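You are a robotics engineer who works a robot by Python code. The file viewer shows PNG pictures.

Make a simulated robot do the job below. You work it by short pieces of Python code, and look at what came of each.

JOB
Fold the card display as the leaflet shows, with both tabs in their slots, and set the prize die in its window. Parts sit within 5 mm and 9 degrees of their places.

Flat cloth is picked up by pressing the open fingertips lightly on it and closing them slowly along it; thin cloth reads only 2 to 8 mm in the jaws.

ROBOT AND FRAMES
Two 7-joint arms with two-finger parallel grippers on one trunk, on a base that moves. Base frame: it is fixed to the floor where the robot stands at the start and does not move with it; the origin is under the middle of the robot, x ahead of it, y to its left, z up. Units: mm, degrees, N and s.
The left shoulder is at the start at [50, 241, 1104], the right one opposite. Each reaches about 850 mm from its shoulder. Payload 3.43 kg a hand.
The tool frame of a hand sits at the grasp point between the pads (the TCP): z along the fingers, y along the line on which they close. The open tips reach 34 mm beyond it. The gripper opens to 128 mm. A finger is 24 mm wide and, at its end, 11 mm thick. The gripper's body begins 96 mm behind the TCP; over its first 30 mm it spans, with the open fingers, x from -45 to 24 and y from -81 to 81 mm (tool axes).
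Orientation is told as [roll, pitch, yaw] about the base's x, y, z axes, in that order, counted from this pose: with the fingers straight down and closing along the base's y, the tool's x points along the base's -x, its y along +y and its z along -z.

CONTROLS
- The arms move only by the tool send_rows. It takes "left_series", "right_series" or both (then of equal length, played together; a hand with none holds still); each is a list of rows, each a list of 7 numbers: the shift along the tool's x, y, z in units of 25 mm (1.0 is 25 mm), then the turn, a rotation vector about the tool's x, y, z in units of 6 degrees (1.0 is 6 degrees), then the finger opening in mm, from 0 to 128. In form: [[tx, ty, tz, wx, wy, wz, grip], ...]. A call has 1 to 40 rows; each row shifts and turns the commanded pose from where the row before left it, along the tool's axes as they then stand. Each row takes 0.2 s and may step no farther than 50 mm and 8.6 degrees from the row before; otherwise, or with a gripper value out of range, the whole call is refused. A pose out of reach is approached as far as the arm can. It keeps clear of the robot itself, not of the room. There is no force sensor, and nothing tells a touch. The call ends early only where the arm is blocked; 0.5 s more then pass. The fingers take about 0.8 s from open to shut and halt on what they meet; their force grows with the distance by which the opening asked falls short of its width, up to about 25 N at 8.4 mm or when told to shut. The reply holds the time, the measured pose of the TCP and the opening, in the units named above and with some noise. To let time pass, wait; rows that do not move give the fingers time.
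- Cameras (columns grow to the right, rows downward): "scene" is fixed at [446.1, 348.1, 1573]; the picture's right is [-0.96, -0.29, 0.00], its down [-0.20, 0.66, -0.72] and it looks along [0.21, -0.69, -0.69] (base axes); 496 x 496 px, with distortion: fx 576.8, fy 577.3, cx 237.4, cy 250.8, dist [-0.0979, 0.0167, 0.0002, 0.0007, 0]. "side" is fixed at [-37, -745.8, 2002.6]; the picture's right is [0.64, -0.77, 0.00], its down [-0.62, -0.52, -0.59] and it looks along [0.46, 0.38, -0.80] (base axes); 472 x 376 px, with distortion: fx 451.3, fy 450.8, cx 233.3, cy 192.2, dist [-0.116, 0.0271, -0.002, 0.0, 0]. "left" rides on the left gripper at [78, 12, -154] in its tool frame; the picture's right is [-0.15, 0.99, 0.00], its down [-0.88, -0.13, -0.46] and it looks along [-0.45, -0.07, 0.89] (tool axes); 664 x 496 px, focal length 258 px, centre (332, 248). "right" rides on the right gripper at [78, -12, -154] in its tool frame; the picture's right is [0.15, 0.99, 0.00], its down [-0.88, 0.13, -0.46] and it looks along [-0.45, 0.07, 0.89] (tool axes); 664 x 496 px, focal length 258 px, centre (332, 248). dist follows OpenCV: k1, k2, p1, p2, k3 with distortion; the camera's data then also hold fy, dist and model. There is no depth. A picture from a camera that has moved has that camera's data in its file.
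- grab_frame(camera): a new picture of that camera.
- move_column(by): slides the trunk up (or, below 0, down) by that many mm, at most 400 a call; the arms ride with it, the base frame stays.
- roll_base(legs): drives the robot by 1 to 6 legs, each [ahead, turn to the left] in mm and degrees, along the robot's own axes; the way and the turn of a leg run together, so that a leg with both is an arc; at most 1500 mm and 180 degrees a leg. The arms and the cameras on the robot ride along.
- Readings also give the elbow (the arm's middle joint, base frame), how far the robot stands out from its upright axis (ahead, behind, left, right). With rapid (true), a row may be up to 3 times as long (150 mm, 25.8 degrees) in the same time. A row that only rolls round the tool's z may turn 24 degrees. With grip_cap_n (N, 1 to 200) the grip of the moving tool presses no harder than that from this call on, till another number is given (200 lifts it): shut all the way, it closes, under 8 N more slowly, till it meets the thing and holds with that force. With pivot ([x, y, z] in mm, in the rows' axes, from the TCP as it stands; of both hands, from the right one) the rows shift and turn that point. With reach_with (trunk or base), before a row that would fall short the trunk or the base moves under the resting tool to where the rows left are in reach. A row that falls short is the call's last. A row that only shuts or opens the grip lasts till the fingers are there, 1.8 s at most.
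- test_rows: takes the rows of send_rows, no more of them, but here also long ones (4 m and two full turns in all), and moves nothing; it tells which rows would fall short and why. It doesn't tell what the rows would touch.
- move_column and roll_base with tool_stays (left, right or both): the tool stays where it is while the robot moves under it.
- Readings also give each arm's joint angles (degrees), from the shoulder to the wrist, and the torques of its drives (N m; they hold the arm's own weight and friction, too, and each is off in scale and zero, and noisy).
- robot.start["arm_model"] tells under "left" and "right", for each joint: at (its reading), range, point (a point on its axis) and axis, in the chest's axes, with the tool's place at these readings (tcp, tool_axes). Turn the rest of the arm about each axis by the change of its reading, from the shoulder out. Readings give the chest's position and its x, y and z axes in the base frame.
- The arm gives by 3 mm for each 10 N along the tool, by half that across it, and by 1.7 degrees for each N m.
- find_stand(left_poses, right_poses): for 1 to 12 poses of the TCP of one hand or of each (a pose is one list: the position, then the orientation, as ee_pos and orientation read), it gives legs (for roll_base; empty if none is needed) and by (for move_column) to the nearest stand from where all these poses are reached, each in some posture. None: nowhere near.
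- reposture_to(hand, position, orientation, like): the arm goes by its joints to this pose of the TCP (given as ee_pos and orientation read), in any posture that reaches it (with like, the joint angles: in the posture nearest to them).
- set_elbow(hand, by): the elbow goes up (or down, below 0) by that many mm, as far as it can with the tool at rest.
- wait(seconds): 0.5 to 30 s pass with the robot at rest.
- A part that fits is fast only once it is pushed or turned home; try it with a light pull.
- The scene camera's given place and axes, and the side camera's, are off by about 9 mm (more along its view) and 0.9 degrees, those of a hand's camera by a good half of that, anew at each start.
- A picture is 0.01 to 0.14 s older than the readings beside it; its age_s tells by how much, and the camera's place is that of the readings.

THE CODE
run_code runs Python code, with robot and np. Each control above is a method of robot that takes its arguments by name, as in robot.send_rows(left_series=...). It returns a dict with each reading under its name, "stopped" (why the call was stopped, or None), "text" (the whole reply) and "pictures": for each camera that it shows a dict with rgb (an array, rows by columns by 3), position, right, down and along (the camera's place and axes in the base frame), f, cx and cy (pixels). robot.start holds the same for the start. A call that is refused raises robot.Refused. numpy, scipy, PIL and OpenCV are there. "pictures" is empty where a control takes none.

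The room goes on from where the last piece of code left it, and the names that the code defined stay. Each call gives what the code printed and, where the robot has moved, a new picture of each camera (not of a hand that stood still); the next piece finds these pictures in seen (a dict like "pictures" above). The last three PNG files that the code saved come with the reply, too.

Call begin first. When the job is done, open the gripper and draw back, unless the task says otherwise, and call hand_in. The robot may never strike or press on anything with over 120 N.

Request:
begin()

```text
The code runs in /workdir/runs/start0.
clock: 0.0
left_ee_pos: [371.9, -17.5, 1172.7]
left_orientation: [0.0, 0.0, 0.0]
left_grip_width: 128.3
left_joint angles: [126.7, 5.1, -80.1, 73.2, 123.4, -110.7, 77.7]
left_joint torques: [10.53, 3.16, 4.34, -2.19, 0.05, 0.01, 0.14]
left_elbow: [294.7, 247.4, 1292.5]
right_ee_pos: [314.7, -398.2, 1092.5]
right_orientation: [-0.1, 0.0, 0.0]
right_grip_width: 127.9
right_joint angles: [-0.5, 109.9, 31.3, 110.2, -59.0, 109.5, -148.6]
right_joint torques: [3.92, 6.26, 5.97, -2.35, -0.01, 0.07, -0.21]
right_elbow: [69.0, -526.8, 1220.2]
trunk travel left (down, up): [-275.0, 126.0]
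robot x, y, heading: [2.6, -0.7, -0.3]
stands out: [417.0, 280.0, 313.0, 599.0]
chest position: [0.0, -0.9, 1104.1]
chest axes: [[1.0, 0.0, 0.0], [0.0, 1.0, 0.0], [0.0, 0.0, 1.0]]
at 0 s; pictures: scene, right, left, side
```

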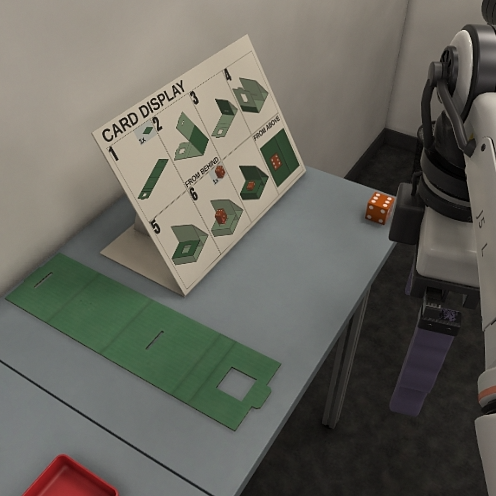

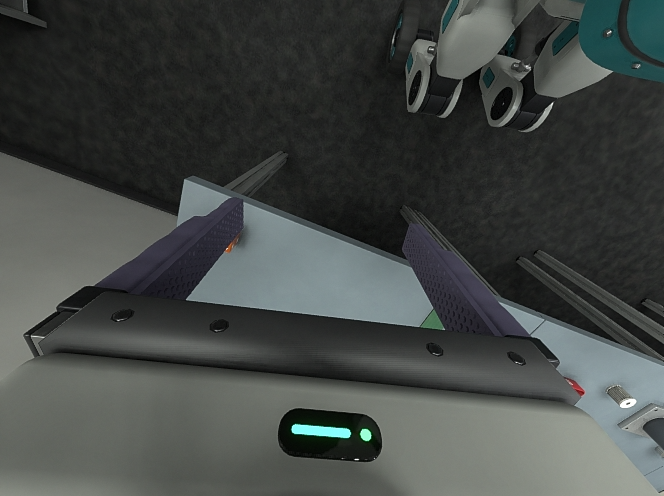

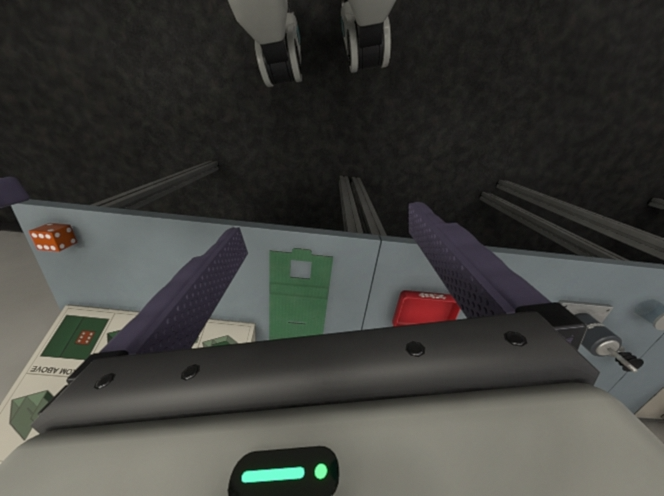

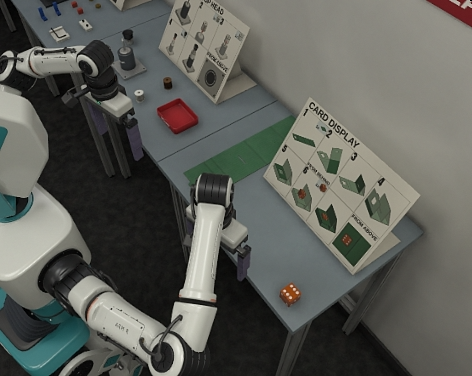

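```python
from PIL import Image
import cv2
s=robot.start
print(s.keys())
for k,v in s['pictures'].items():
    print(k,{a:(b if a!='rgb' else b.shape) for a,b in v.items()})
print(s['arm_model'])
im=s['pictures']['scene']['rgb']
Image.fromarray(im[20:310,80:320]).resize((960,1160),Image.LANCZOS).save('a.png')
im=s['pictures']['side']['rgb']
Image.fromarray(im[70:290,250:430]).resize((900,1100),Image.LANCZOS).save('b.png')
Image.fromarray(s['pictures']['scene']['rgb'][230:450,0:300]).resize((1200,880),Image.LANCZOS).save('c.png')
```

```text
dict_keys(['stopped', 'text', 'clock', 'left_ee_pos', 'left_orientation', 'left_grip_width', 'left_joint angles', 'left_joint torques', 'left_elbow', 'right_ee_pos', 'right_orientation', 'right_grip_width', 'right_joint angles', 'right_joint torques', 'right_elbow', 'trunk travel left (down, up)', 'robot x, y, heading', 'stands out', 'chest position', 'chest axes', 'pictures', 'arm_model'])
scene {'position': array([ 446.1,  348.1, 1573. ]), 'right': array([-0.9555, -0.2948,  0.    ]), 'down': array([-0.2031,  0.6582, -0.725 ]), 'along': array([ 0.2137, -0.6927, -0.6888]), 'f': 576.8, 'cx': 237.4, 'cy': 250.8, 'fy': 577.3, 'dist': array([-0.0979,  0.0167,  0.0002,  0.0007,  0.    ]), 'model': 'radial', 'age_s': 0.08, 'rgb': (496, 496, 3)}
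right {'position': array([ 238. , -410.5, 1247.9]), 'right': array([-0.1455,  0.9893,  0.0013]), 'down': array([0.8811, 0.129 , 0.455 ]), 'along': array([ 0.4499,  0.0674, -0.8905]), 'f': 257.8, 'cx': 332.0, 'cy': 248.0, 'age_s': 0.025, 'rgb': (496, 664, 3)}
left {'position': array([ 295.8,   -6.2, 1326.4]), 'right': array([ 1.475e-01,  9.890e-01, -3.000e-04]), 'down': array([ 0.8805, -0.1312,  0.4557]), 'along': array([ 0.4507, -0.0674, -0.8901]), 'f': 257.8, 'cx': 332.0, 'cy': 248.0, 'age_s': 0.017, 'rgb': (496, 664, 3)}
side {'position': array([ -37. , -745.8, 2002.6]), 'right': array([ 0.6429, -0.766 ,  0.    ]), 'down': array([-0.6161, -0.5171, -0.5941]), 'along': array([ 0.4551,  0.3819, -0.8044]), 'f': 451.3, 'cx': 233.3, 'cy': 192.2, 'fy': 450.8, 'dist': array([-0.116 ,  0.0271, -0.002 ,  0.    ,  0.    ]), 'model': 'radial', 'age_s': 0.094, 'rgb': (376, 472, 3)}
{'left': {'at': [126.74, 5.09, -80.13, 73.18, 123.44, -110.73, 77.66], 'range': [[-66.0, 170.0], [-23.0, 147.0], [-147.0, 147.0], [2.0, 144.0], [-164.0, 164.0], [-115.0, 115.0], [-172.0, 172.0]], 'point': [[50.0, 176.8, 0.0], [50.0, 241.2, 0.0], [124.2, 249.4, 55.4], [296.8, 249.0, 188.5], [331.5, 168.7, 232.8], [372.3, -17.7, 305.0], [372.3, -17.7, 250.0]], 'axis': [[0.0, -1.0, 0.0], [-0.5982, 0.0, 0.8014], [-0.7982, -0.0887, -0.5958], [0.6015, -0.1707, -0.7804], [-0.2, 0.9137, -0.3539], [-0.9769, -0.2138, 0.0], [0.0, 0.0, 1.0]], 'slides': [False, False, False, False, False, False, False], 'tcp': [372.2, -17.7, 69.0], 'tool_axes': [[-1.0, -0.0002, 0.0], [-0.0002, 1.0, 0.0], [0.0, 0.0, -1.0]]}, 'right': {'at': [-0.53, 109.85, 31.31, 110.21, -59.04, 109.5, -148.59], 'range': [[-66.0, 170.0], [-23.0, 147.0], [-147.0, 147.0], [2.0, 144.0], [-164.0, 164.0], [-115.0, 115.0], [-172.0, 172.0]], 'point': [[50.0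, -176.7, 0.0], [50.0, -241.1, 0.0], [50.3, -328.6, 31.6], [68.1, -529.2, 114.9], [151.4, -498.5, 156.6], [315.6, -398.5, 224.8], [315.6, -398.5, 169.8]], 'axis': [[0.0, -1.0, 0.0], [-1.0, 0.0, 0.0092], [0.0031, -0.9406, 0.3396], [-0.5122, 0.2901, 0.8084], [0.8049, 0.4906, 0.3339], [-0.5205, 0.8539, 0.0001], [0.0001, 0.0001, -1.0]], 'slides': [False, False, False, False, False, False, False], 'tcp': [315.6, -398.4, -11.2], 'tool_axes': [[-1.0, 0.0008, -0.0001], [0.0008, 1.0, 0.0001], [0.0001, 0.0001, -1.0]]}}
at 0 s; pictures: a.png, b.png, c.png
```

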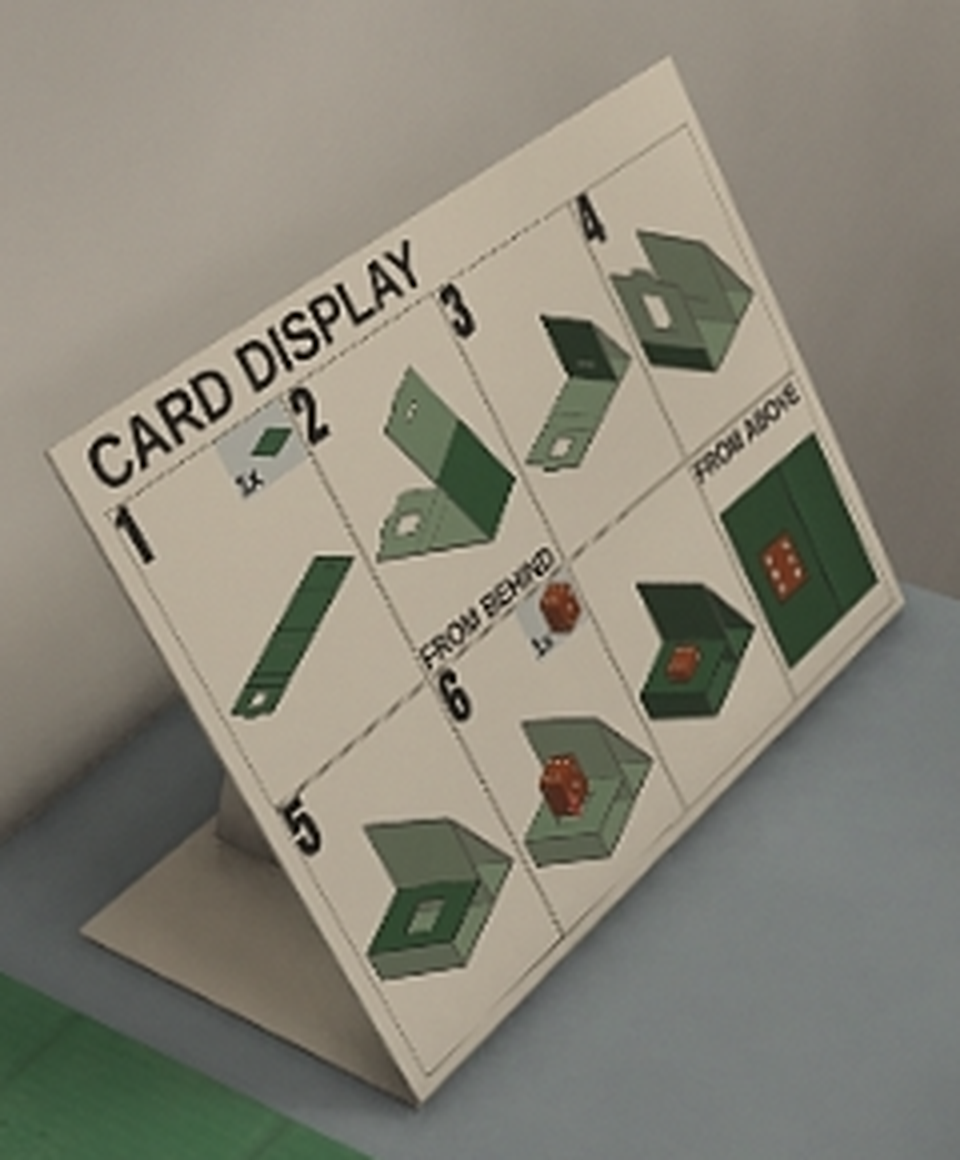

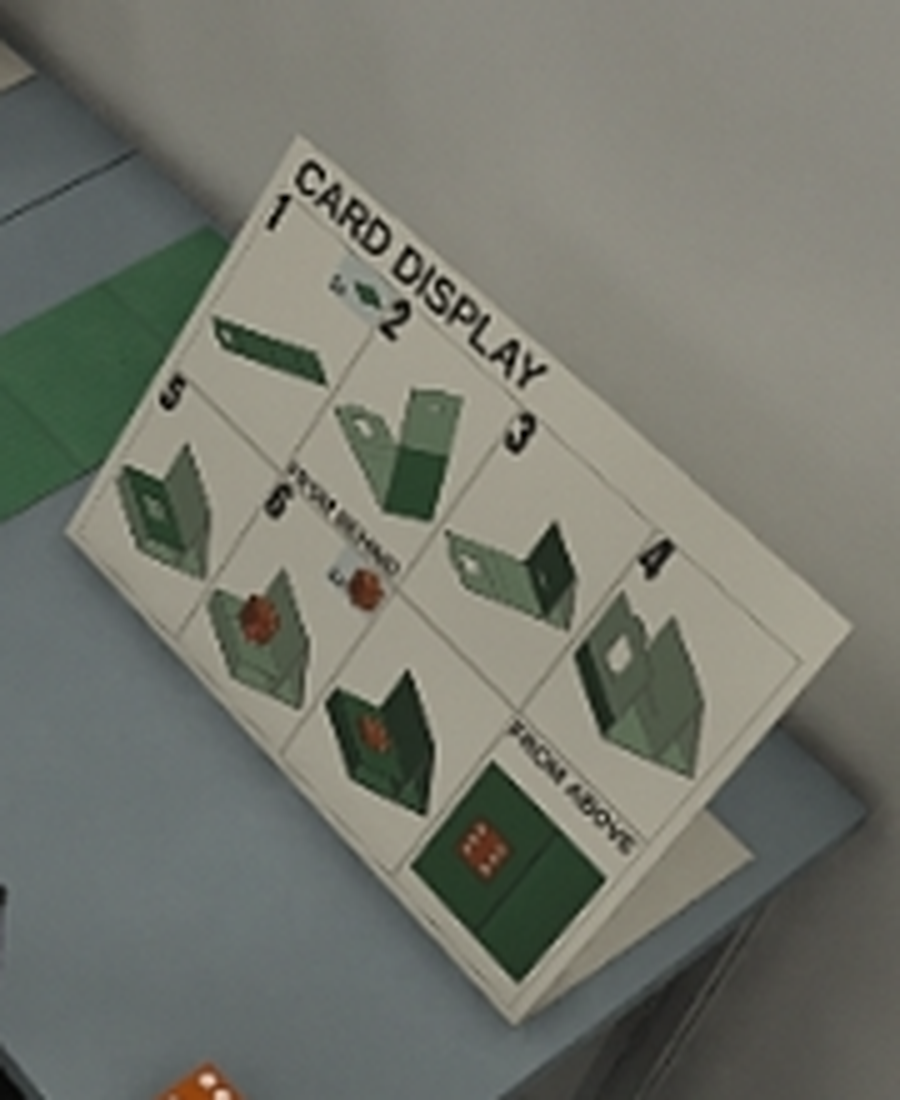

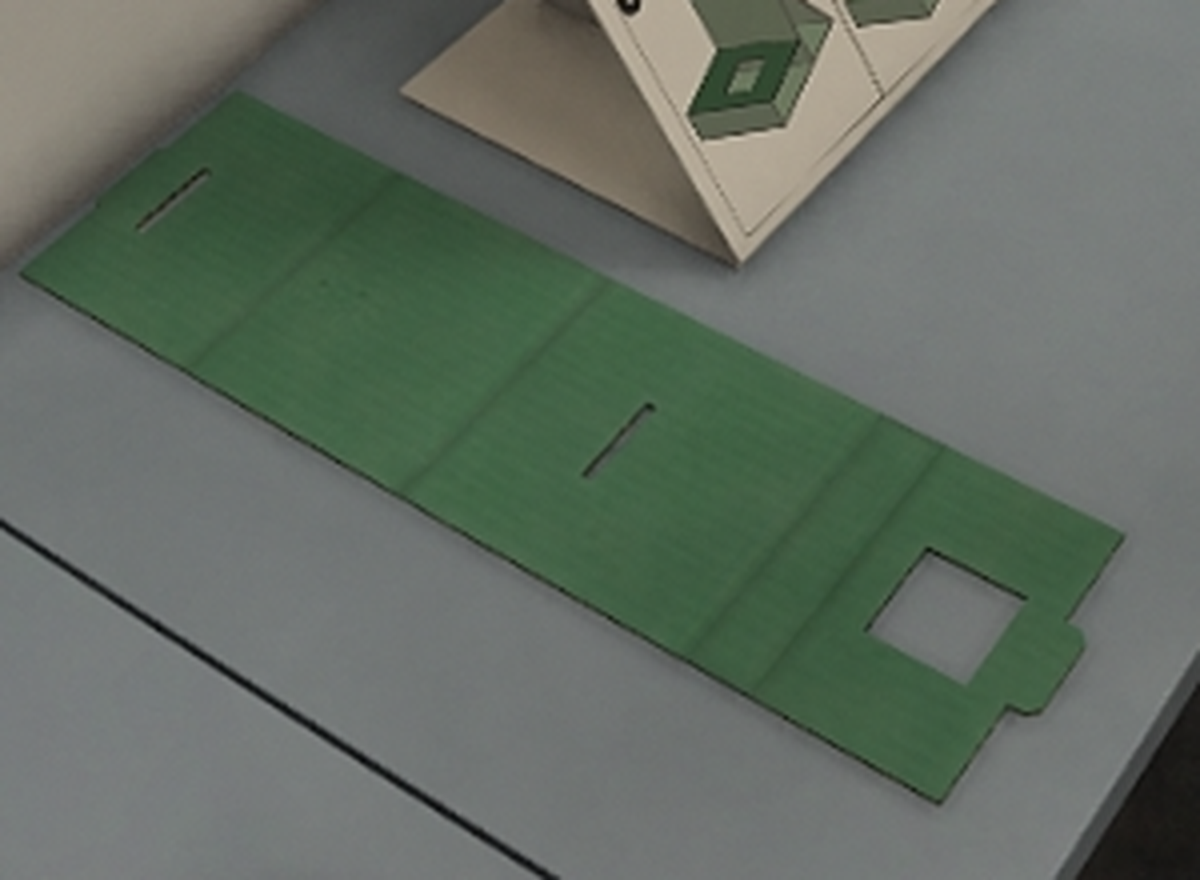

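```python
lib = r'''
import numpy as np, cv2
from PIL import Image, ImageDraw
from scipy.spatial.transform import Rotation as Rot
R0=np.diag([-1.,1,-1])
def rpy2R(o): return Rot.from_euler('xyz',o,degrees=True).as_matrix()@R0
def R2rpy(R): return Rot.from_matrix(R@R0.T).as_euler('xyz',degrees=True)
def camK(c): return np.array([[c['f'],0,c['cx']],[0,c.get('fy',c['f']),c['cy']],[0,0,1.]])
def camR(c):
    M=np.array([c['right'],c['down'],c['along']],float)
    u,_,vt=np.linalg.svd(M); return u@vt
def ray(c,uv):
    p=cv2.undistortPoints(np.array([[uv]],float),camK(c),np.array(c.get('dist',np.zeros(5)),float))[0,0]
    d=camR(c).T@np.array([p[0],p[1],1.]); return np.array(c['position'],float),d/np.linalg.norm(d)
def proj(c,P):
    P=np.atleast_2d(np.array(P,float)); Q=(P-np.array(c['position']))@camR(c).T
    uv,_=cv2.projectPoints(Q,np.zeros(3),np.zeros(3),camK(c),np.array(c.get('dist',np.zeros(5)),float))
    return uv[:,0,:]
def onz(c,uv,z):
    o,d=ray(c,uv); return o+d*(z-o[2])/d[2]
def tri(obs):
    A=np.zeros((3,3));b=np.zeros(3);rs=[]
    for c,uv in obs:
        o,d=ray(c,uv);M=np.eye(3)-np.outer(d,d);A+=M;b+=M@o;rs.append((o,d))
    P=np.linalg.solve(A,b)
    return P,[float(np.linalg.norm(np.cross(P-o,d))) for o,d in rs]
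def crop(c,box,k,name,pts=None,grid=None):
    im=c['rgb'] if isinstance(c,dict) else c
    x0,y0,x1,y1=box
    I=Image.fromarray(im).crop(box).resize((int((x1-x0)*k),int((y1-y0)*k)),Image.LANCZOS)
    D=ImageDraw.Draw(I)
    if grid:
        for x in range((x0//grid+1)*grid,x1,grid):
            X=(x-x0+.5)*k; D.line([X,0,X,8],fill=(255,255,0)); D.text((X+2,8),str(x),fill=(255,255,0))
        for y in range((y0//grid+1)*grid,y1,grid):
            Y=(y-y0+.5)*k; D.line([0,Y,8,Y],fill=(255,255,0)); D.text((10,Y-4),str(y),fill=(255,255,0))
    if pts is not None:
        for p in pts:
            X,Y=(p[0]-x0+.5)*k,(p[1]-y0+.5)*k
            D.ellipse([X-2,Y-2,X+2,Y+2],fill=(255,0,0))
    I.save(name); return I
'''
open('lib.py','w').write(lib); exec(lib)
np.set_printoptions(precision=1,suppress=True)
P0=robot.start['pictures']
crop(P0['left'],(230,220,400,360),6,'a.png',grid=10)
crop(P0['side'],(160,90,320,220),6,'b.png',grid=10)
sc=P0['scene'];L=P0['left'];sd=P0['side']
f=lambda x,y:(x/4-.5,y/4+230-.5)
print(tri([(sc,f(1125,538)),(L,(270,251))]))
print(tri([(sc,f(940,803)),(L,(333,257))]))
print(tri([(sc,(379,207)),(L,(52,237)),(sd,(290,294))]))
```

```text
(array([ 538.1, -180.9,  822. ]), [0.2985976360268541, 0.2985976360269457])
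(array([571.5, -45.6, 827.6]), [0.7827768081030807, 0.7827768081031407])
(array([ 430. , -549. ,  884.5]), [10.728836639554657, 13.716617149222575, 4.225124681421216])
at 0 s; pictures: a.png, b.png
```

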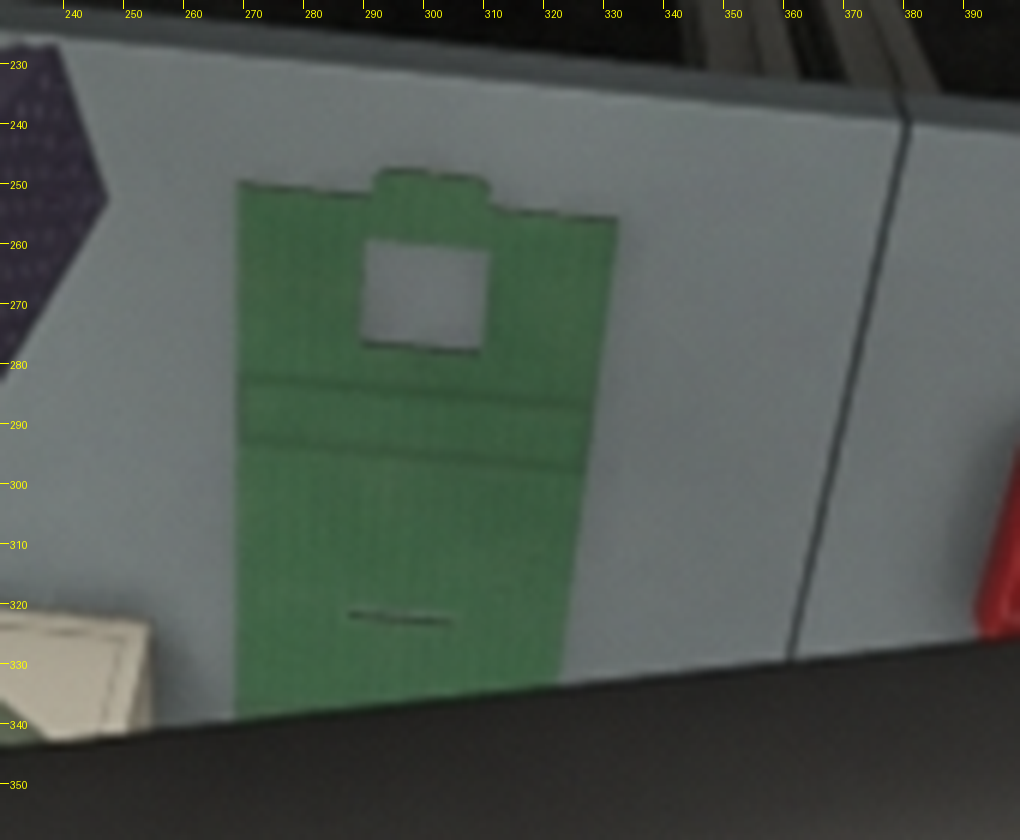

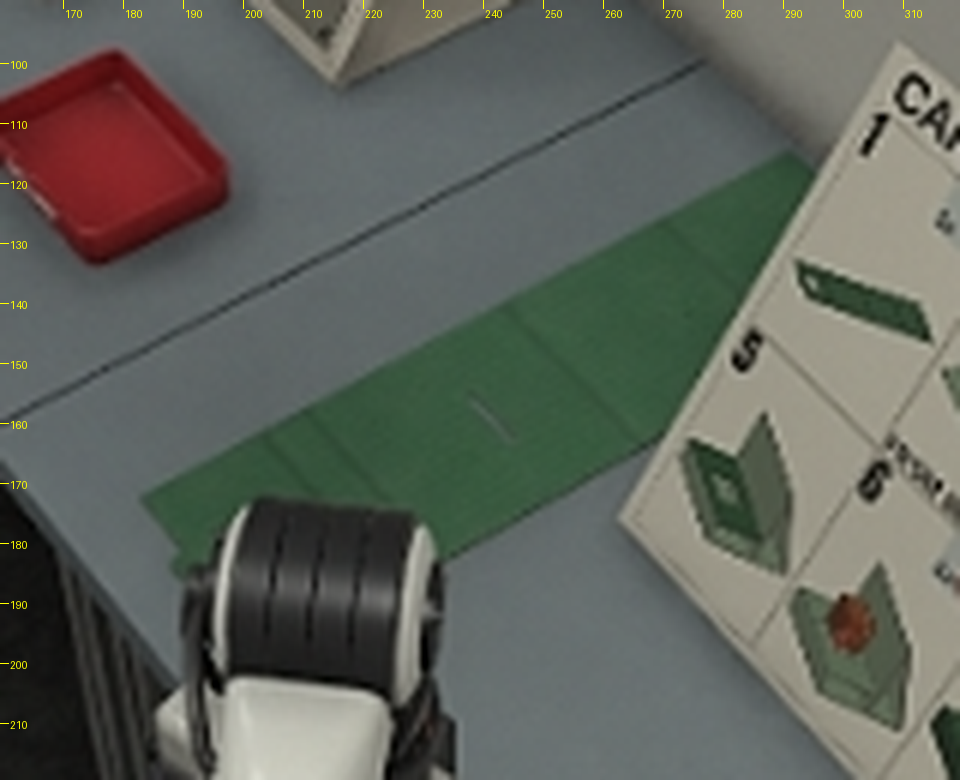

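```python
pts={'nearR':(1125,538),'nearL':(940,803),'c1R':(947,447),'c1L':(755,692),'c2R':(883,415),'c2L':(688,657),'slotR':(652,406),'slotL':(585,476),'c3R':(612,280),'c3L':(403,495),'c4R':(398,172),'c4L':(188,368),'farR':(238,92),'farL':(20,273),'s2R':(208,171),'s2L':(137,231),'leafC':(738,265),'leafB':(402,90),'w1':(930,548),'w2':(1028,598),'w3':(967,686),'w4':(866,629)}
for z in (825,845):
    print(z)
    for k,v in pts.items(): print(k,onz(sc,f(*v),z),end='; ')
    print()
print(tri([(sc,f(940,803)),(L,(332.3,256)),(sd,(183,172.3))]))
print(tri([(sc,f(20,273)),(sd,(291.5,114.7))]))
print(tri([(sc,f(403,495)),(sd,(244,140))]))
print(tri([(sc,f(738,265)),(sd,(262.5,176)),(L,(254.5,323))]))
print(tri([(sc,(247.5,34)),(sd,(420.5,195))]))
print(tri([(sc,(91.5,132)),(sd,(309,96.5))]))
print(tri([(sc,(305.5,171)),(sd,(353,274.5))]))
```

```text
825
nearR [ 537.5 -178.5  825. ]; nearL [572.6 -47.6 825. ]; c1R [ 617.3 -200.6  825. ]; c1L [651.7 -70.7 825. ]; c2R [ 647.3 -208.5  825. ]; c2L [681.  -77.3 825. ]; slotR [ 739.6 -184.6  825. ]; slotL [ 751.7 -143.4  825. ]; c3R [ 782.8 -243.7  825. ]; c3L [ 817.7 -112.6  825. ]; c4R [ 902.3 -275.   825. ]; c4L [ 935. -144.  825.]; farR [1000. -300.  825.]; farL [1035.1 -168.5  825. ]; s2R [ 986.7 -249.4  825. ]; s2L [ 998.3 -206.5  825. ]; leafC [ 733.6 -268.2  825. ]; leafB [ 925.4 -324.5  825. ]; w1 [ 609.1 -151.5  825. ]; w2 [ 566.3 -140.6  825. ]; w3 [577.3 -96.6 825. ]; w4 [ 621.1 -109.   825. ]; 
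845
nearR [ 535.1 -164.4  845. ]; nearL [569.2 -37.  845. ]; c1R [ 612.8 -185.9  845. ]; c1L [646.2 -59.5 845. ]; c2R [ 641.9 -193.6  845. ]; c2L [674.7 -66.  845. ]; slotR [ 731.8 -170.4  845. ]; slotL [ 743.6 -130.2  845. ]; c3R [ 773.8 -227.9  845. ]; c3L [ 807.8 -100.2  845. ]; c4R [ 890.1 -258.4  845. ]; c4L [ 921.9 -130.8  845. ]; farR [ 985.2 -282.7  845. ]; farL [1019.4 -154.7  845. ]; s2R [ 972.3 -233.4  845. ]; s2L [ 983.5 -191.7  845. ]; leafC [ 725.9 -251.7  845. ]; leafB [ 912.6 -306.5  845. ]; w1 [ 604.7 -138.2  845. ]; w2 [ 563.1 -127.5  845. ]; w3 [573.8 -84.7 845. ]; w4 [616.4 -96.8 845. ]; 
(array([561.2, -34.2, 859.2]), [7.1980843417458855, 13.387576459424556, 7.953275191890336])
(array([1006.9, -142.7,  863.7]), [1.7622990725644485, 1.7622990725646455])
(array([800.3, -89.7, 863.3]), [1.510478491587731, 1.5104784915875096])
(array([ 712.4, -242.9,  863.7]), [8.909214918233115, 7.4731054191914, 14.708973791669841])
(array([ 746.5, -686.8, 1124. ]), [1.751786114174862, 1.7517861141750561])
(array([ 861. , -276.9, 1127.5]), [0.3423765601600131, 0.34237656015999474])
(array([ 603.3, -645.2,  860.3]), [1.3124304256098913, 1.3124304256098112])
at 0 s; pictures: none, as the robot has not moved
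```

```python
def grab(cam,n=1):
    fr=[robot.grab_frame(camera=cam)['pictures'][cam] for i in range(n)]
    c=dict(fr[-1]); c['rgb']=np.mean([x['rgb'].astype(float) for x in fr],0).round().astype(np.uint8)
    for k in ('position','right','down','along'): c[k]=np.mean([x[k] for x in fr],0)
    return c
sc=grab('scene',4); sd=grab('side',4)
def rect(c,O,U,V,w,h,k):
    uu,vv=np.meshgrid(np.arange(0,w,1/k),np.arange(0,h,1/k))
    P=O+uu.reshape(-1,1)*U+vv.reshape(-1,1)*V
    Q=(P-np.array(c['position']))@camR(c).T
    x=Q[:,0]/Q[:,2];y=Q[:,1]/Q[:,2]
    d=np.array(c.get('dist',np.zeros(5)));r2=x*x+y*y
    s=1+d[0]*r2+d[1]*r2*r2
    xd=x*s+2*d[2]*x*y+d[3]*(r2+2*x*x);yd=y*s+d[2]*(r2+2*y*y)+2*d[3]*x*y
    mx=(c['f']*xd+c['cx']).reshape(uu.shape).astype(np.float32);my=(c.get('fy',c['f'])*yd+c['cy']).reshape(uu.shape).astype(np.float32)
    mx[Q[:,2].reshape(uu.shape)<1]=-10
    return cv2.remap(c['rgb'],mx,my,cv2.INTER_CUBIC)
O=np.array([861,-276.9,1127.5]);U=np.array([746.5,-686.8,1124])-O;U/=np.linalg.norm(U);V=np.array([603.3,-645.2,860.3])-np.array([746.5,-686.8,1124]);V/=np.linalg.norm(V)
Image.fromarray(rect(sc,O,U,V,430,310,3)).save('a.png')
Image.fromarray(rect(sd,O,U,V,430,310,3)).save('b.png')
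print(robot.wait(seconds=0.5)['clock'])
```

```text
0.5
at 1 s; pictures: scene, side, a.png, b.png
```

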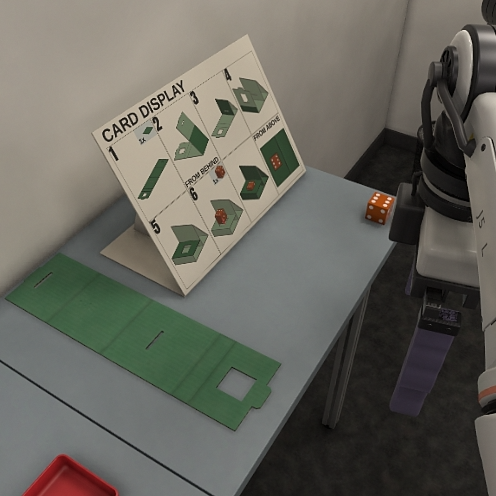

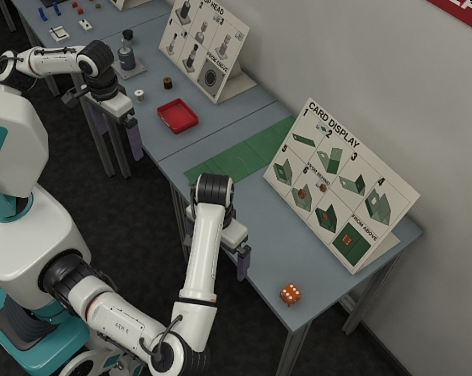

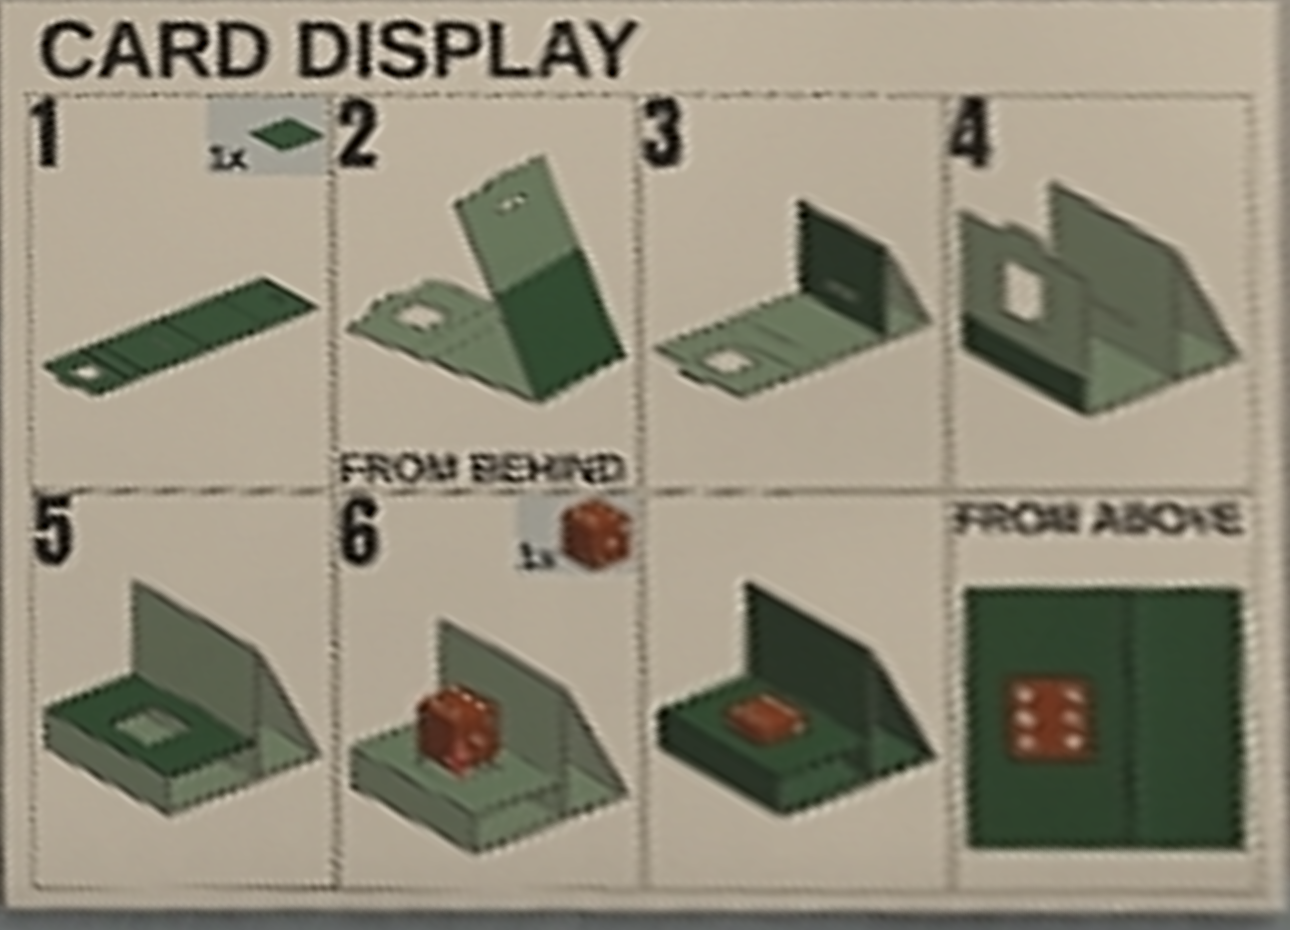

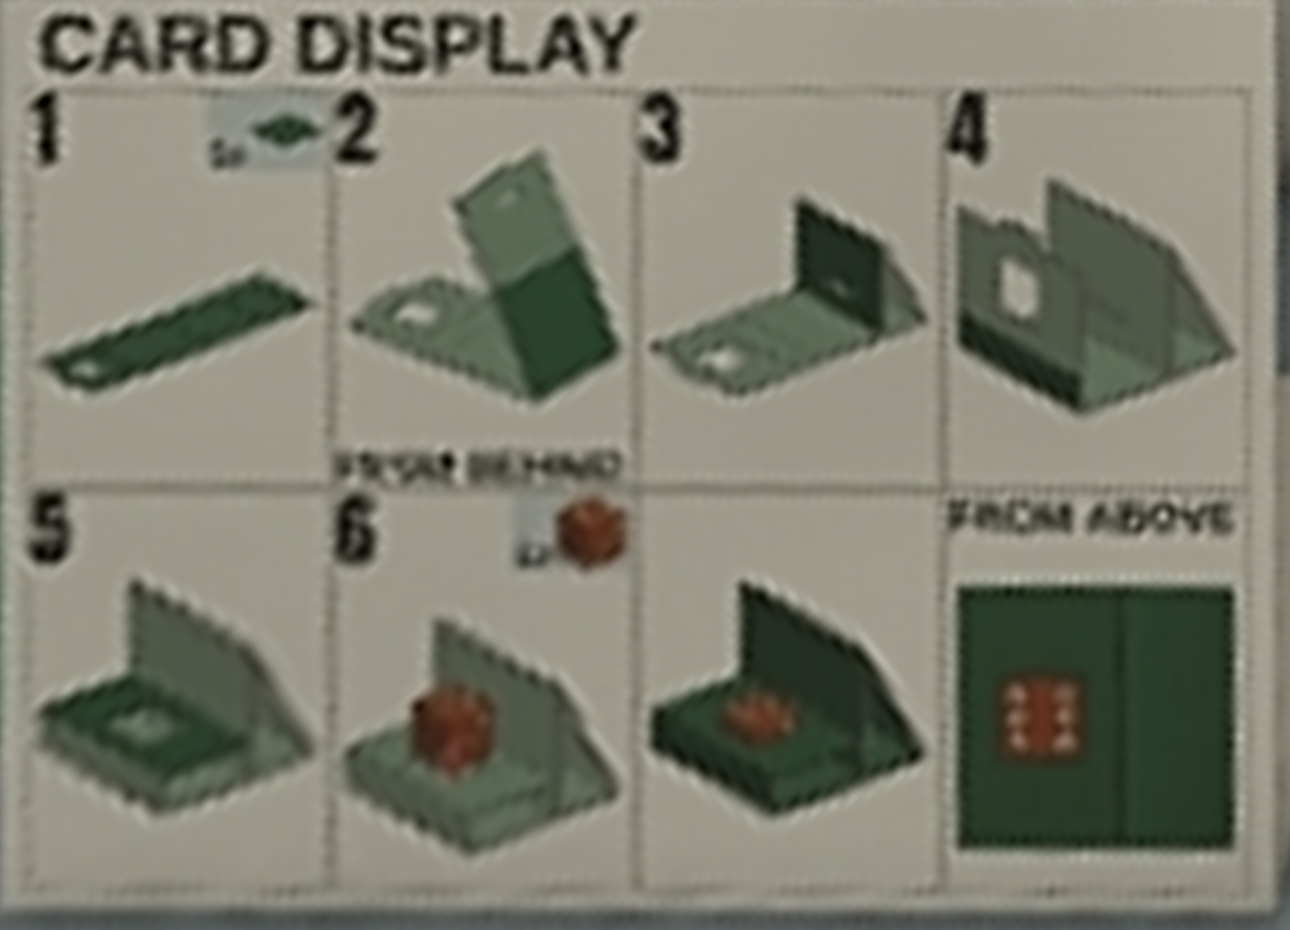

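```python
lib2 = r'''
CMD={}; LAST={}
def meas(r,h): return np.array(r[h+'_ee_pos'],float), rpy2R(r[h+'_orientation'])
def sync(r,hands=('left','right')):
    for h in hands:
        p,R=meas(r,h); CMD[h]=[p,R,CMD[h][2] if h in CMD else 128.]
def mkrows(start,poses):
    p,R=start[0].copy(),start[1].copy(); rows=[]
    for q,Q,g in poses:
        t=R.T@(q-p)/25; w=np.degrees(Rot.from_matrix(R.T@Q).as_rotvec())/6
        rows.append([float(x) for x in (*t,*w,g)]); p,R=q,Q
    return rows
def interp(a,b,n):
    rv=Rot.from_matrix(a[1].T@b[1]).as_rotvec()
    return [(a[0]+(b[0]-a[0])*i/n, a[1]@Rot.from_rotvec(rv*i/n).as_matrix(), b[2]) for i in range(1,n+1)]
def nsteps(a,b,v,w):
    return max(1,int(np.ceil(np.linalg.norm(b[0]-a[0])/v)),int(np.ceil(np.degrees(Rot.from_matrix(a[1].T@b[1]).magnitude())/w)))
def tgt(h,p=None,R=None,g=None,d=None,frm=None):
    c=frm or CMD[h]
    p=c[0] if p is None else np.array(p,float)
    if d is not None: p=p+np.array(d,float)
    if R is None: R=c[1]
    R=np.array(R,float)
    if R.shape==(3,): R=rpy2R(R)
    return [p,R,c[2] if g is None else float(g)]
def report(r,hands):
    for h in hands:
        p,R=meas(r,h)
        print(h,'pos',p,'rpy',np.array(r[h+'_orientation']),'grip',r[h+'_grip_width'],'err',p-CMD[h][0],'rot',np.degrees(Rot.from_matrix(R@CMD[h][1].T).as_rotvec()),'q',np.round(r[h+'_joint angles']).astype(int).tolist())
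    if r['stopped']: print('STOPPED',r['stopped'])
def play(paths,quiet=False,**kw):
    n=max(len(v) for v in paths.values())
    for h in paths: paths[h]=list(paths[h])+[paths[h][-1]]*(n-len(paths[h]))
    for i in range(0,n,40):
        a={h+'_series':mkrows(CMD[h],v[i:i+40]) for h,v in paths.items()}
        r=robot.send_rows(**a,**kw); LAST['r']=r
        for h,v in paths.items(): CMD[h]=list(v[i:i+40][-1])
        if r['stopped']:
            report(r,paths); print(r['text'][:600]); sync(r,list(paths)); raise RuntimeError('stopped')
    if not quiet: report(r,paths)
    return r
def path(h,wps,v=30,w=6,frm=None):
    a=frm or CMD[h]; out=[]
    for b in wps:
        out+=interp(a,b,nsteps(a,b,v,w)); a=b
    return out
def go(h,p=None,R=None,g=None,d=None,v=30,w=6,quiet=False,**kw):
    return play({h:path(h,[tgt(h,p,R,g,d)],v,w)},quiet=quiet,**kw)
def test(h,wps,v=45,w=8):
    ps=path(h,wps,v,w)
    if len(ps)>40: ps=wps
    r=robot.test_rows(**{h+'_series':mkrows(CMD[h],ps)}); return r['text']
VIEWS=[]
def snap(h,n=1,keep=True):
    rs=[robot.grab_frame(camera=h) for i in range(n)]
    fr=[r['pictures'][h] for r in rs]
    c=dict(fr[-1]); c['rgb']=np.mean([x['rgb'].astype(float) for x in fr],0).round().astype(np.uint8)
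    for k in ('position','right','down','along'): c[k]=np.mean([x[k] for x in fr],0)
    c['name']=h
    if keep: VIEWS.append(c)
    return c
'''
open('lib2.py','w').write(lib2); exec(lib2)
r=robot.wait(seconds=0.5); sync(r); print(r['text'])
print(robot.grab_frame(camera='left').keys())
print(test('left',[tgt('left',[560,-60,1050],[0,0,-15])]))
print(test('left',[tgt('left',[700,-100,1050],[0,-25,-15])]))
print(test('left',[tgt('left',[850,-140,1050],[0,-25,-15])]))
```

```text
clock: 1.0
left_ee_pos: [371.9, -17.5, 1172.7]
left_orientation: [0.0, 0.0, 0.0]
left_grip_width: 128.3
left_joint angles: [126.7, 5.1, -80.1, 73.2, 123.4, -110.7, 77.7]
left_joint torques: [10.47, 3.2, 4.19, -2.09, 0.06, -0.01, 0.15]
left_elbow: [294.7, 247.4, 1292.5]
right_ee_pos: [314.7, -398.2, 1092.5]
right_orientation: [-0.1, 0.0, 0.0]
right_grip_width: 127.9
right_joint angles: [-0.5, 109.9, 31.3, 110.2, -59.0, 109.5, -148.6]
right_joint torques: [3.59, 6.46, 5.6, -2.52, -0.04, 0.07, -0.23]
right_elbow: [69.0, -526.8, 1220.2]
trunk travel left (down, up): [-275.0, 126.0]
robot x, y, heading: [2.6, -0.7, -0.3]
stands out: [417.0, 280.0, 313.0, 599.0]
chest position: [0.0, -0.9, 1104.1]
chest axes: [[1.0, 0.0, 0.0], [0.0, 1.0, 0.0], [0.0, 0.0, 1.0]]
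dict_keys(['stopped', 'text', 'taken', 'pictures'])
left hand would fall short: row 6 (row 6: the arm would meet the robot's body; short by 31.0 mm and 2.0 degrees; the last pose is in reach with the trunk moved by 100.0 mm; with reach_with the robot looks for a place from which the rows are in reach)
left hand would fall short: row 6, 7, 8 (row 6: the arm would meet the robot's body; short by 31.0 mm and 3.0 degrees; no clear posture reaches the last pose from here; it does with the base 200.0 mm ahead and 0.0 to the left; it does with the tool turned by [-8.0, -29.0, 0.0] degrees about the base axes; with reach_with the robot looks for a place from which the rows are in reach)
left hand would fall short: row 5, 6, 7, 8, 9, 10, 11, 12 (row 5: the arm would meet the robot's body; short by 37.0 mm and 2.0 degrees; no clear posture reaches the last pose from here; it does with the base 300.0 mm ahead and 0.0 to the left; with reach_with the robot looks for a place from which the rows are in reach)
at 1 s; pictures: scene, side
```

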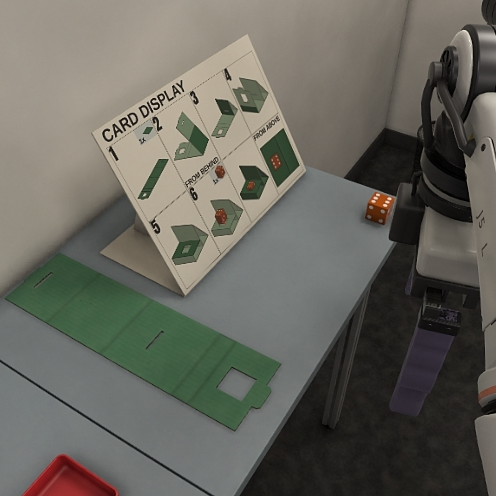

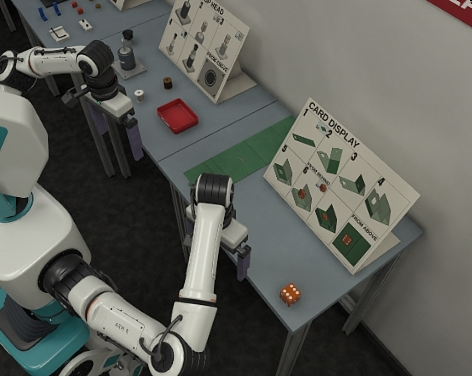

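```python
lib3=r'''
from scipy.optimize import least_squares
AM=robot.start['arm_model']
def fk(h,q,pts=False):
    m=AM[h]; R=np.eye(3); t=np.zeros(3); P=[]
    for i in range(7):
        a=np.array(m['axis'][i],float); a/=np.linalg.norm(a); p=np.array(m['point'][i],float)
        P.append(R@p+t)
        Ri=Rot.from_rotvec(a*np.radians(q[i]-m['at'][i])).as_matrix()
        t=t+R@(p-Ri@p); R=R@Ri
    p=R@np.array(m['tcp'])+t; Q=R@np.array(m['tool_axes']).T
    return (p,Q,np.array(P)) if pts else (p,Q)
def chest(r): return np.array(r['chest position'],float), np.array(r['chest axes'],float).T
def ik(h,p,R,ch,q0,wq=0.02):
    pc=ch[1].T@(np.array(p)-ch[0]); Rc=ch[1].T@R
    rg=np.array(AM[h]['range']); q0=np.clip(np.array(q0,float),rg[:,0]+1,rg[:,1]-1)
    def res(q):
        a,B=fk(h,q); return np.r_[a-pc,200*Rot.from_matrix(B@Rc.T).as_rotvec(),wq*(q-q0)]
    s=least_squares(res,q0,bounds=(rg[:,0]+.5,rg[:,1]-.5),max_nfev=60)
    return s.x,float(np.linalg.norm(s.fun[:6]))
'''
open('lib3.py','w').write(lib3); exec(lib3)
for h in ('left','right'):
    p,Q,P=fk(h,np.zeros(7),True); print(h,p,Q.round(2),P)
z=860
for uv in [(236,492),(330,348),(390,255),(306,166),(0,362),(212,496),(0,295),(60,250),(130,200),(378,215)]:
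    print(uv,onz(sc,uv,z))
for uv in [(12,205),(380,238),(660,265),(400,295),(457,300)]: print('L',uv,onz(L,uv,z))
for uv in [(292,331),(424,231),(160,165),(276,100),(290,300),(176,133)]: print('S',uv,onz(sd,uv,z))
```

```text
left [  49.9  241.1 -846. ] [[-1. -0. -0.]
 [-0.  1. -0.]
 [ 0. -0. -1.]] [[  50.   176.8    0. ]
 [  50.   241.2    0. ]
 [  50.   241.2  -93. ]
 [  70.   241.1 -310. ]
 [  50.   241.1 -406. ]
 [  50.   241.1 -610. ]
 [  50.   241.1 -665. ]]
right [  50.  -240.9 -846.1] [[-1. -0.  0.]
 [-0.  1.  0.]
 [-0.  0. -1.]] [[  50.  -176.7    0. ]
 [  50.  -241.1    0. ]
 [  50.  -241.1  -93. ]
 [  70.  -241.1 -310.1]
 [  50.  -241.1 -406.1]
 [  50.  -241.  -610.1]
 [  50.  -241.  -665.1]]
(236, 492) [539.   53.3 860. ]
(330, 348) [ 468.3 -204.5  860. ]
(390, 255) [ 402.8 -439.2  860. ]
(306, 166) [ 604.9 -662.6  860. ]
(0, 362) [939.7 -28.7 860. ]
(212, 496) [566.2  67.2 860. ]
(0, 295) [1018.6 -147.3  860. ]
(60, 250) [ 975.7 -276.1  860. ]
(130, 200) [ 914.5 -446.   860. ]
(378, 215) [ 437.4 -544.9  860. ]
L (12, 205) [ 354.1 -621.1  860. ]
L (380, 238) [523.9  56.4 860. ]
L (660, 265) [673.3 634.7 860. ]
L (400, 295) [671.5  91.8 860. ]
L (457, 300) [704.6 219.1 860. ]
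S (292, 331) [ 363.8 -608.2  860. ]
S (424, 231) [ 867.5 -738.7  860. ]
S (160, 165) [539.3  54.1 860. ]
S (276, 100) [1039.5  -50.3  860. ]
S (290, 300) [ 430.4 -553.1  860. ]
S (176, 133) [677.9 115.9 860. ]
at 1 s; pictures: none, as the robot has not moved
```

```python
YAW=-14.8
TR=Rot.from_euler('z',YAW,degrees=True).as_matrix()
def W(u,v,z): return TR@np.array([u,v,z],float)
def Tb(p): return np.array(p)@TR
def WR(roll,pitch,yaw): return TR@rpy2R([roll,pitch,yaw])
c=snap('left'); c=snap('right')
r=robot.move_column(by=80); print(r['stopped'])
r=robot.roll_base(legs=[[0,-14.5],[180,0]]); print(r['text']); sync(r)
```

```text
None
clock: 5.2
left_ee_pos: [529.1, -155.7, 1252.0]
left_orientation: [0.0, 0.0, -14.6]
left_grip_width: 128.3
left_joint angles: [126.7, 5.1, -80.2, 73.3, 123.5, -110.6, 77.7]
left_joint torques: [10.38, 3.34, 4.24, -2.44, 0.1, -0.03, 0.09]
left_elbow: [521.0, 123.2, 1372.2]
right_ee_pos: [378.8, -510.7, 1171.0]
right_orientation: [0.0, -0.1, -14.6]
right_grip_width: 127.9
right_joint angles: [-0.7, 109.8, 31.5, 110.2, -59.1, 109.5, -148.6]
right_joint torques: [3.6, 6.23, 6.09, -2.54, -0.04, 0.04, -0.22]
right_elbow: [105.3, -572.4, 1301.5]
trunk travel left (down, up): [-355.0, 46.0]
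robot x, y, heading: [170.2, -43.6, -14.5]
stands out: [418.0, 280.0, 313.0, 599.0]
chest position: [174.4, -44.8, 1183.6]
chest axes: [[0.9678, -0.2516, -0.0006], [0.2516, 0.9678, 0.0], [0.0006, -0.0002, 1.0]]
at 5 s; pictures: scene, right, left, side
```

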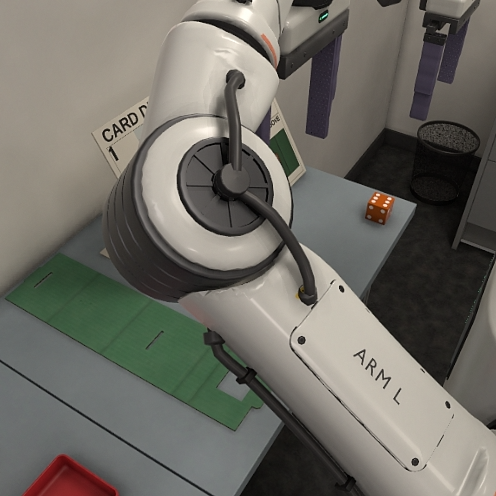

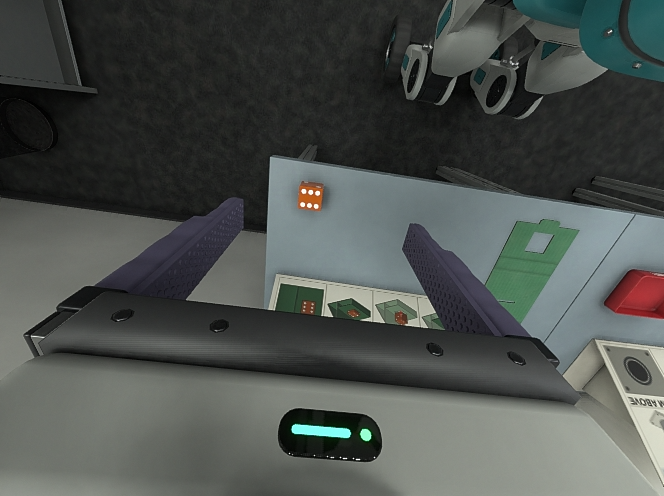

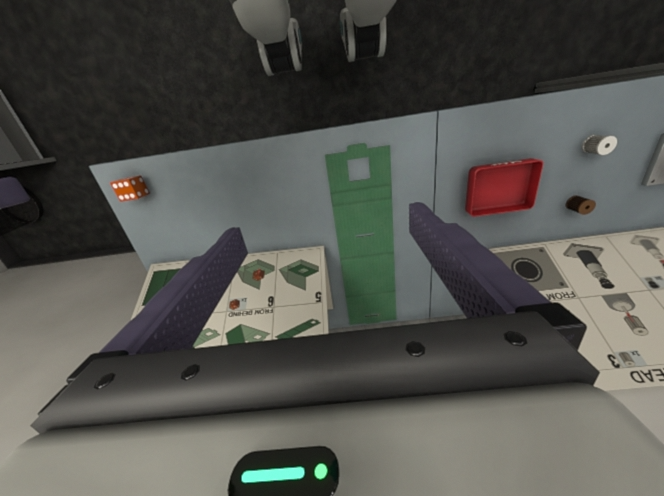

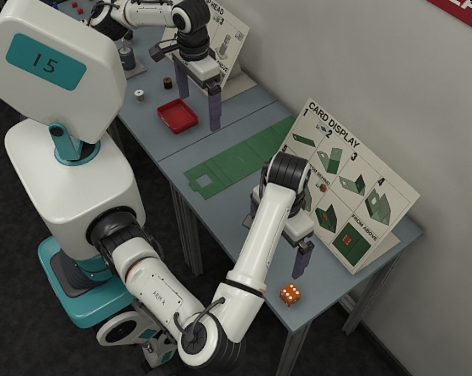

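```python
c=snap('left'); c=snap('right')
wps=[tgt('left',W(600,60,1080),WR(0,0,0))]
wps.append(tgt('left',W(640,50,960),WR(0,0,0)))
wps.append(tgt('left',W(760,60,960),WR(0,-15,0)))
wps.append(tgt('left',W(880,70,960),WR(0,-35,0)))
print(test('left',wps))
play({'left':path('left',wps[:1])}); c=snap('left',2)
play({'left':path('left',wps[1:2])}); c=snap('left',2)
```

```text
every row is in reach
left pos [ 596.5  -94.6 1078.4] rpy [ -0.1   0.  -14.6] grip 128.3 err [ 1.1  0.7 -1.6] rot [-0.1  0.   0.2] q [112, 22, -94, 97, 111, -93, 74]
left pos [ 632.  -114.1  960.3] rpy [  0.    0.1 -14.6] grip 128.3 err [0.5 1.  0.3] rot [0.  0.1 0.2] q [101, 19, -102, 91, 101, -81, 71]
at 8 s; pictures: scene, left, side
```

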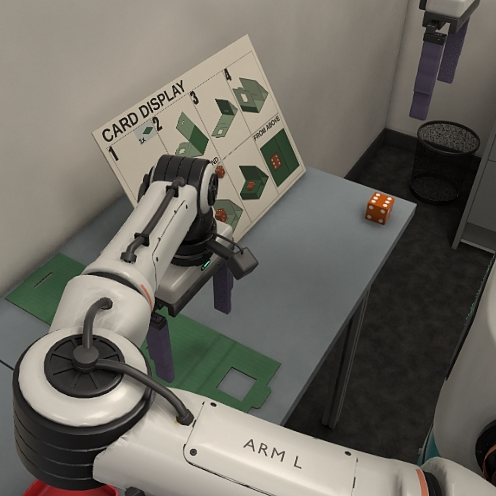

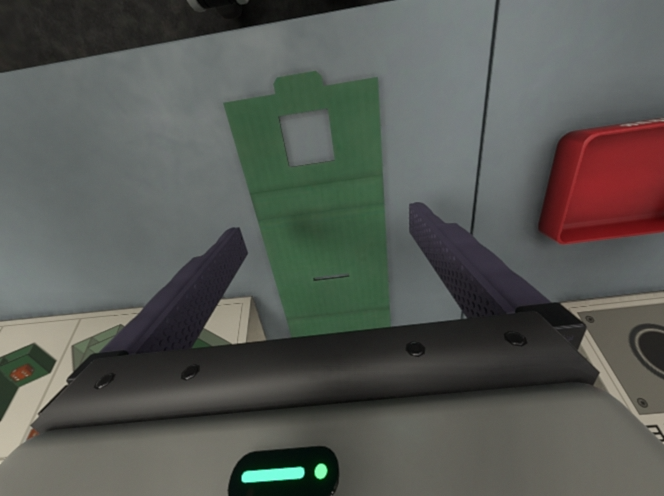

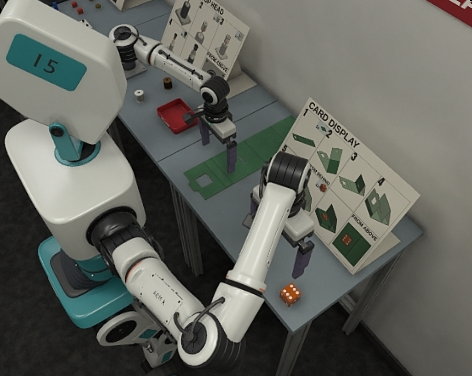

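```python
go('left',W(760,80,970),WR(0,-15,0)); c=snap('left',2); crop(c,(160,0,520,340),3,'a.png',grid=20)
go('left',W(890,85,965),WR(0,-38,0)); c=snap('left',2); crop(c,(160,0,520,340),3,'b.png',grid=20)
```

```text
left pos [ 756.9 -117.5  970.3] rpy [  0.3 -15.  -14.7] grip 128.3 err [ 1.7 -0.7  0.3] rot [ 0.3 -0.1  0.2] q [100, 18, -104, 78, 88, -75, 61]
left pos [ 884.1 -144.6  964.7] rpy [  0.1 -37.7 -14.5] grip 128.3 err [ 1.9  0.6 -0.3] rot [0.2 0.3 0.4] q [97, 12, -109, 62, 71, -55, 62]
at 12 s; pictures: scene, left, side, a.png, b.png
```

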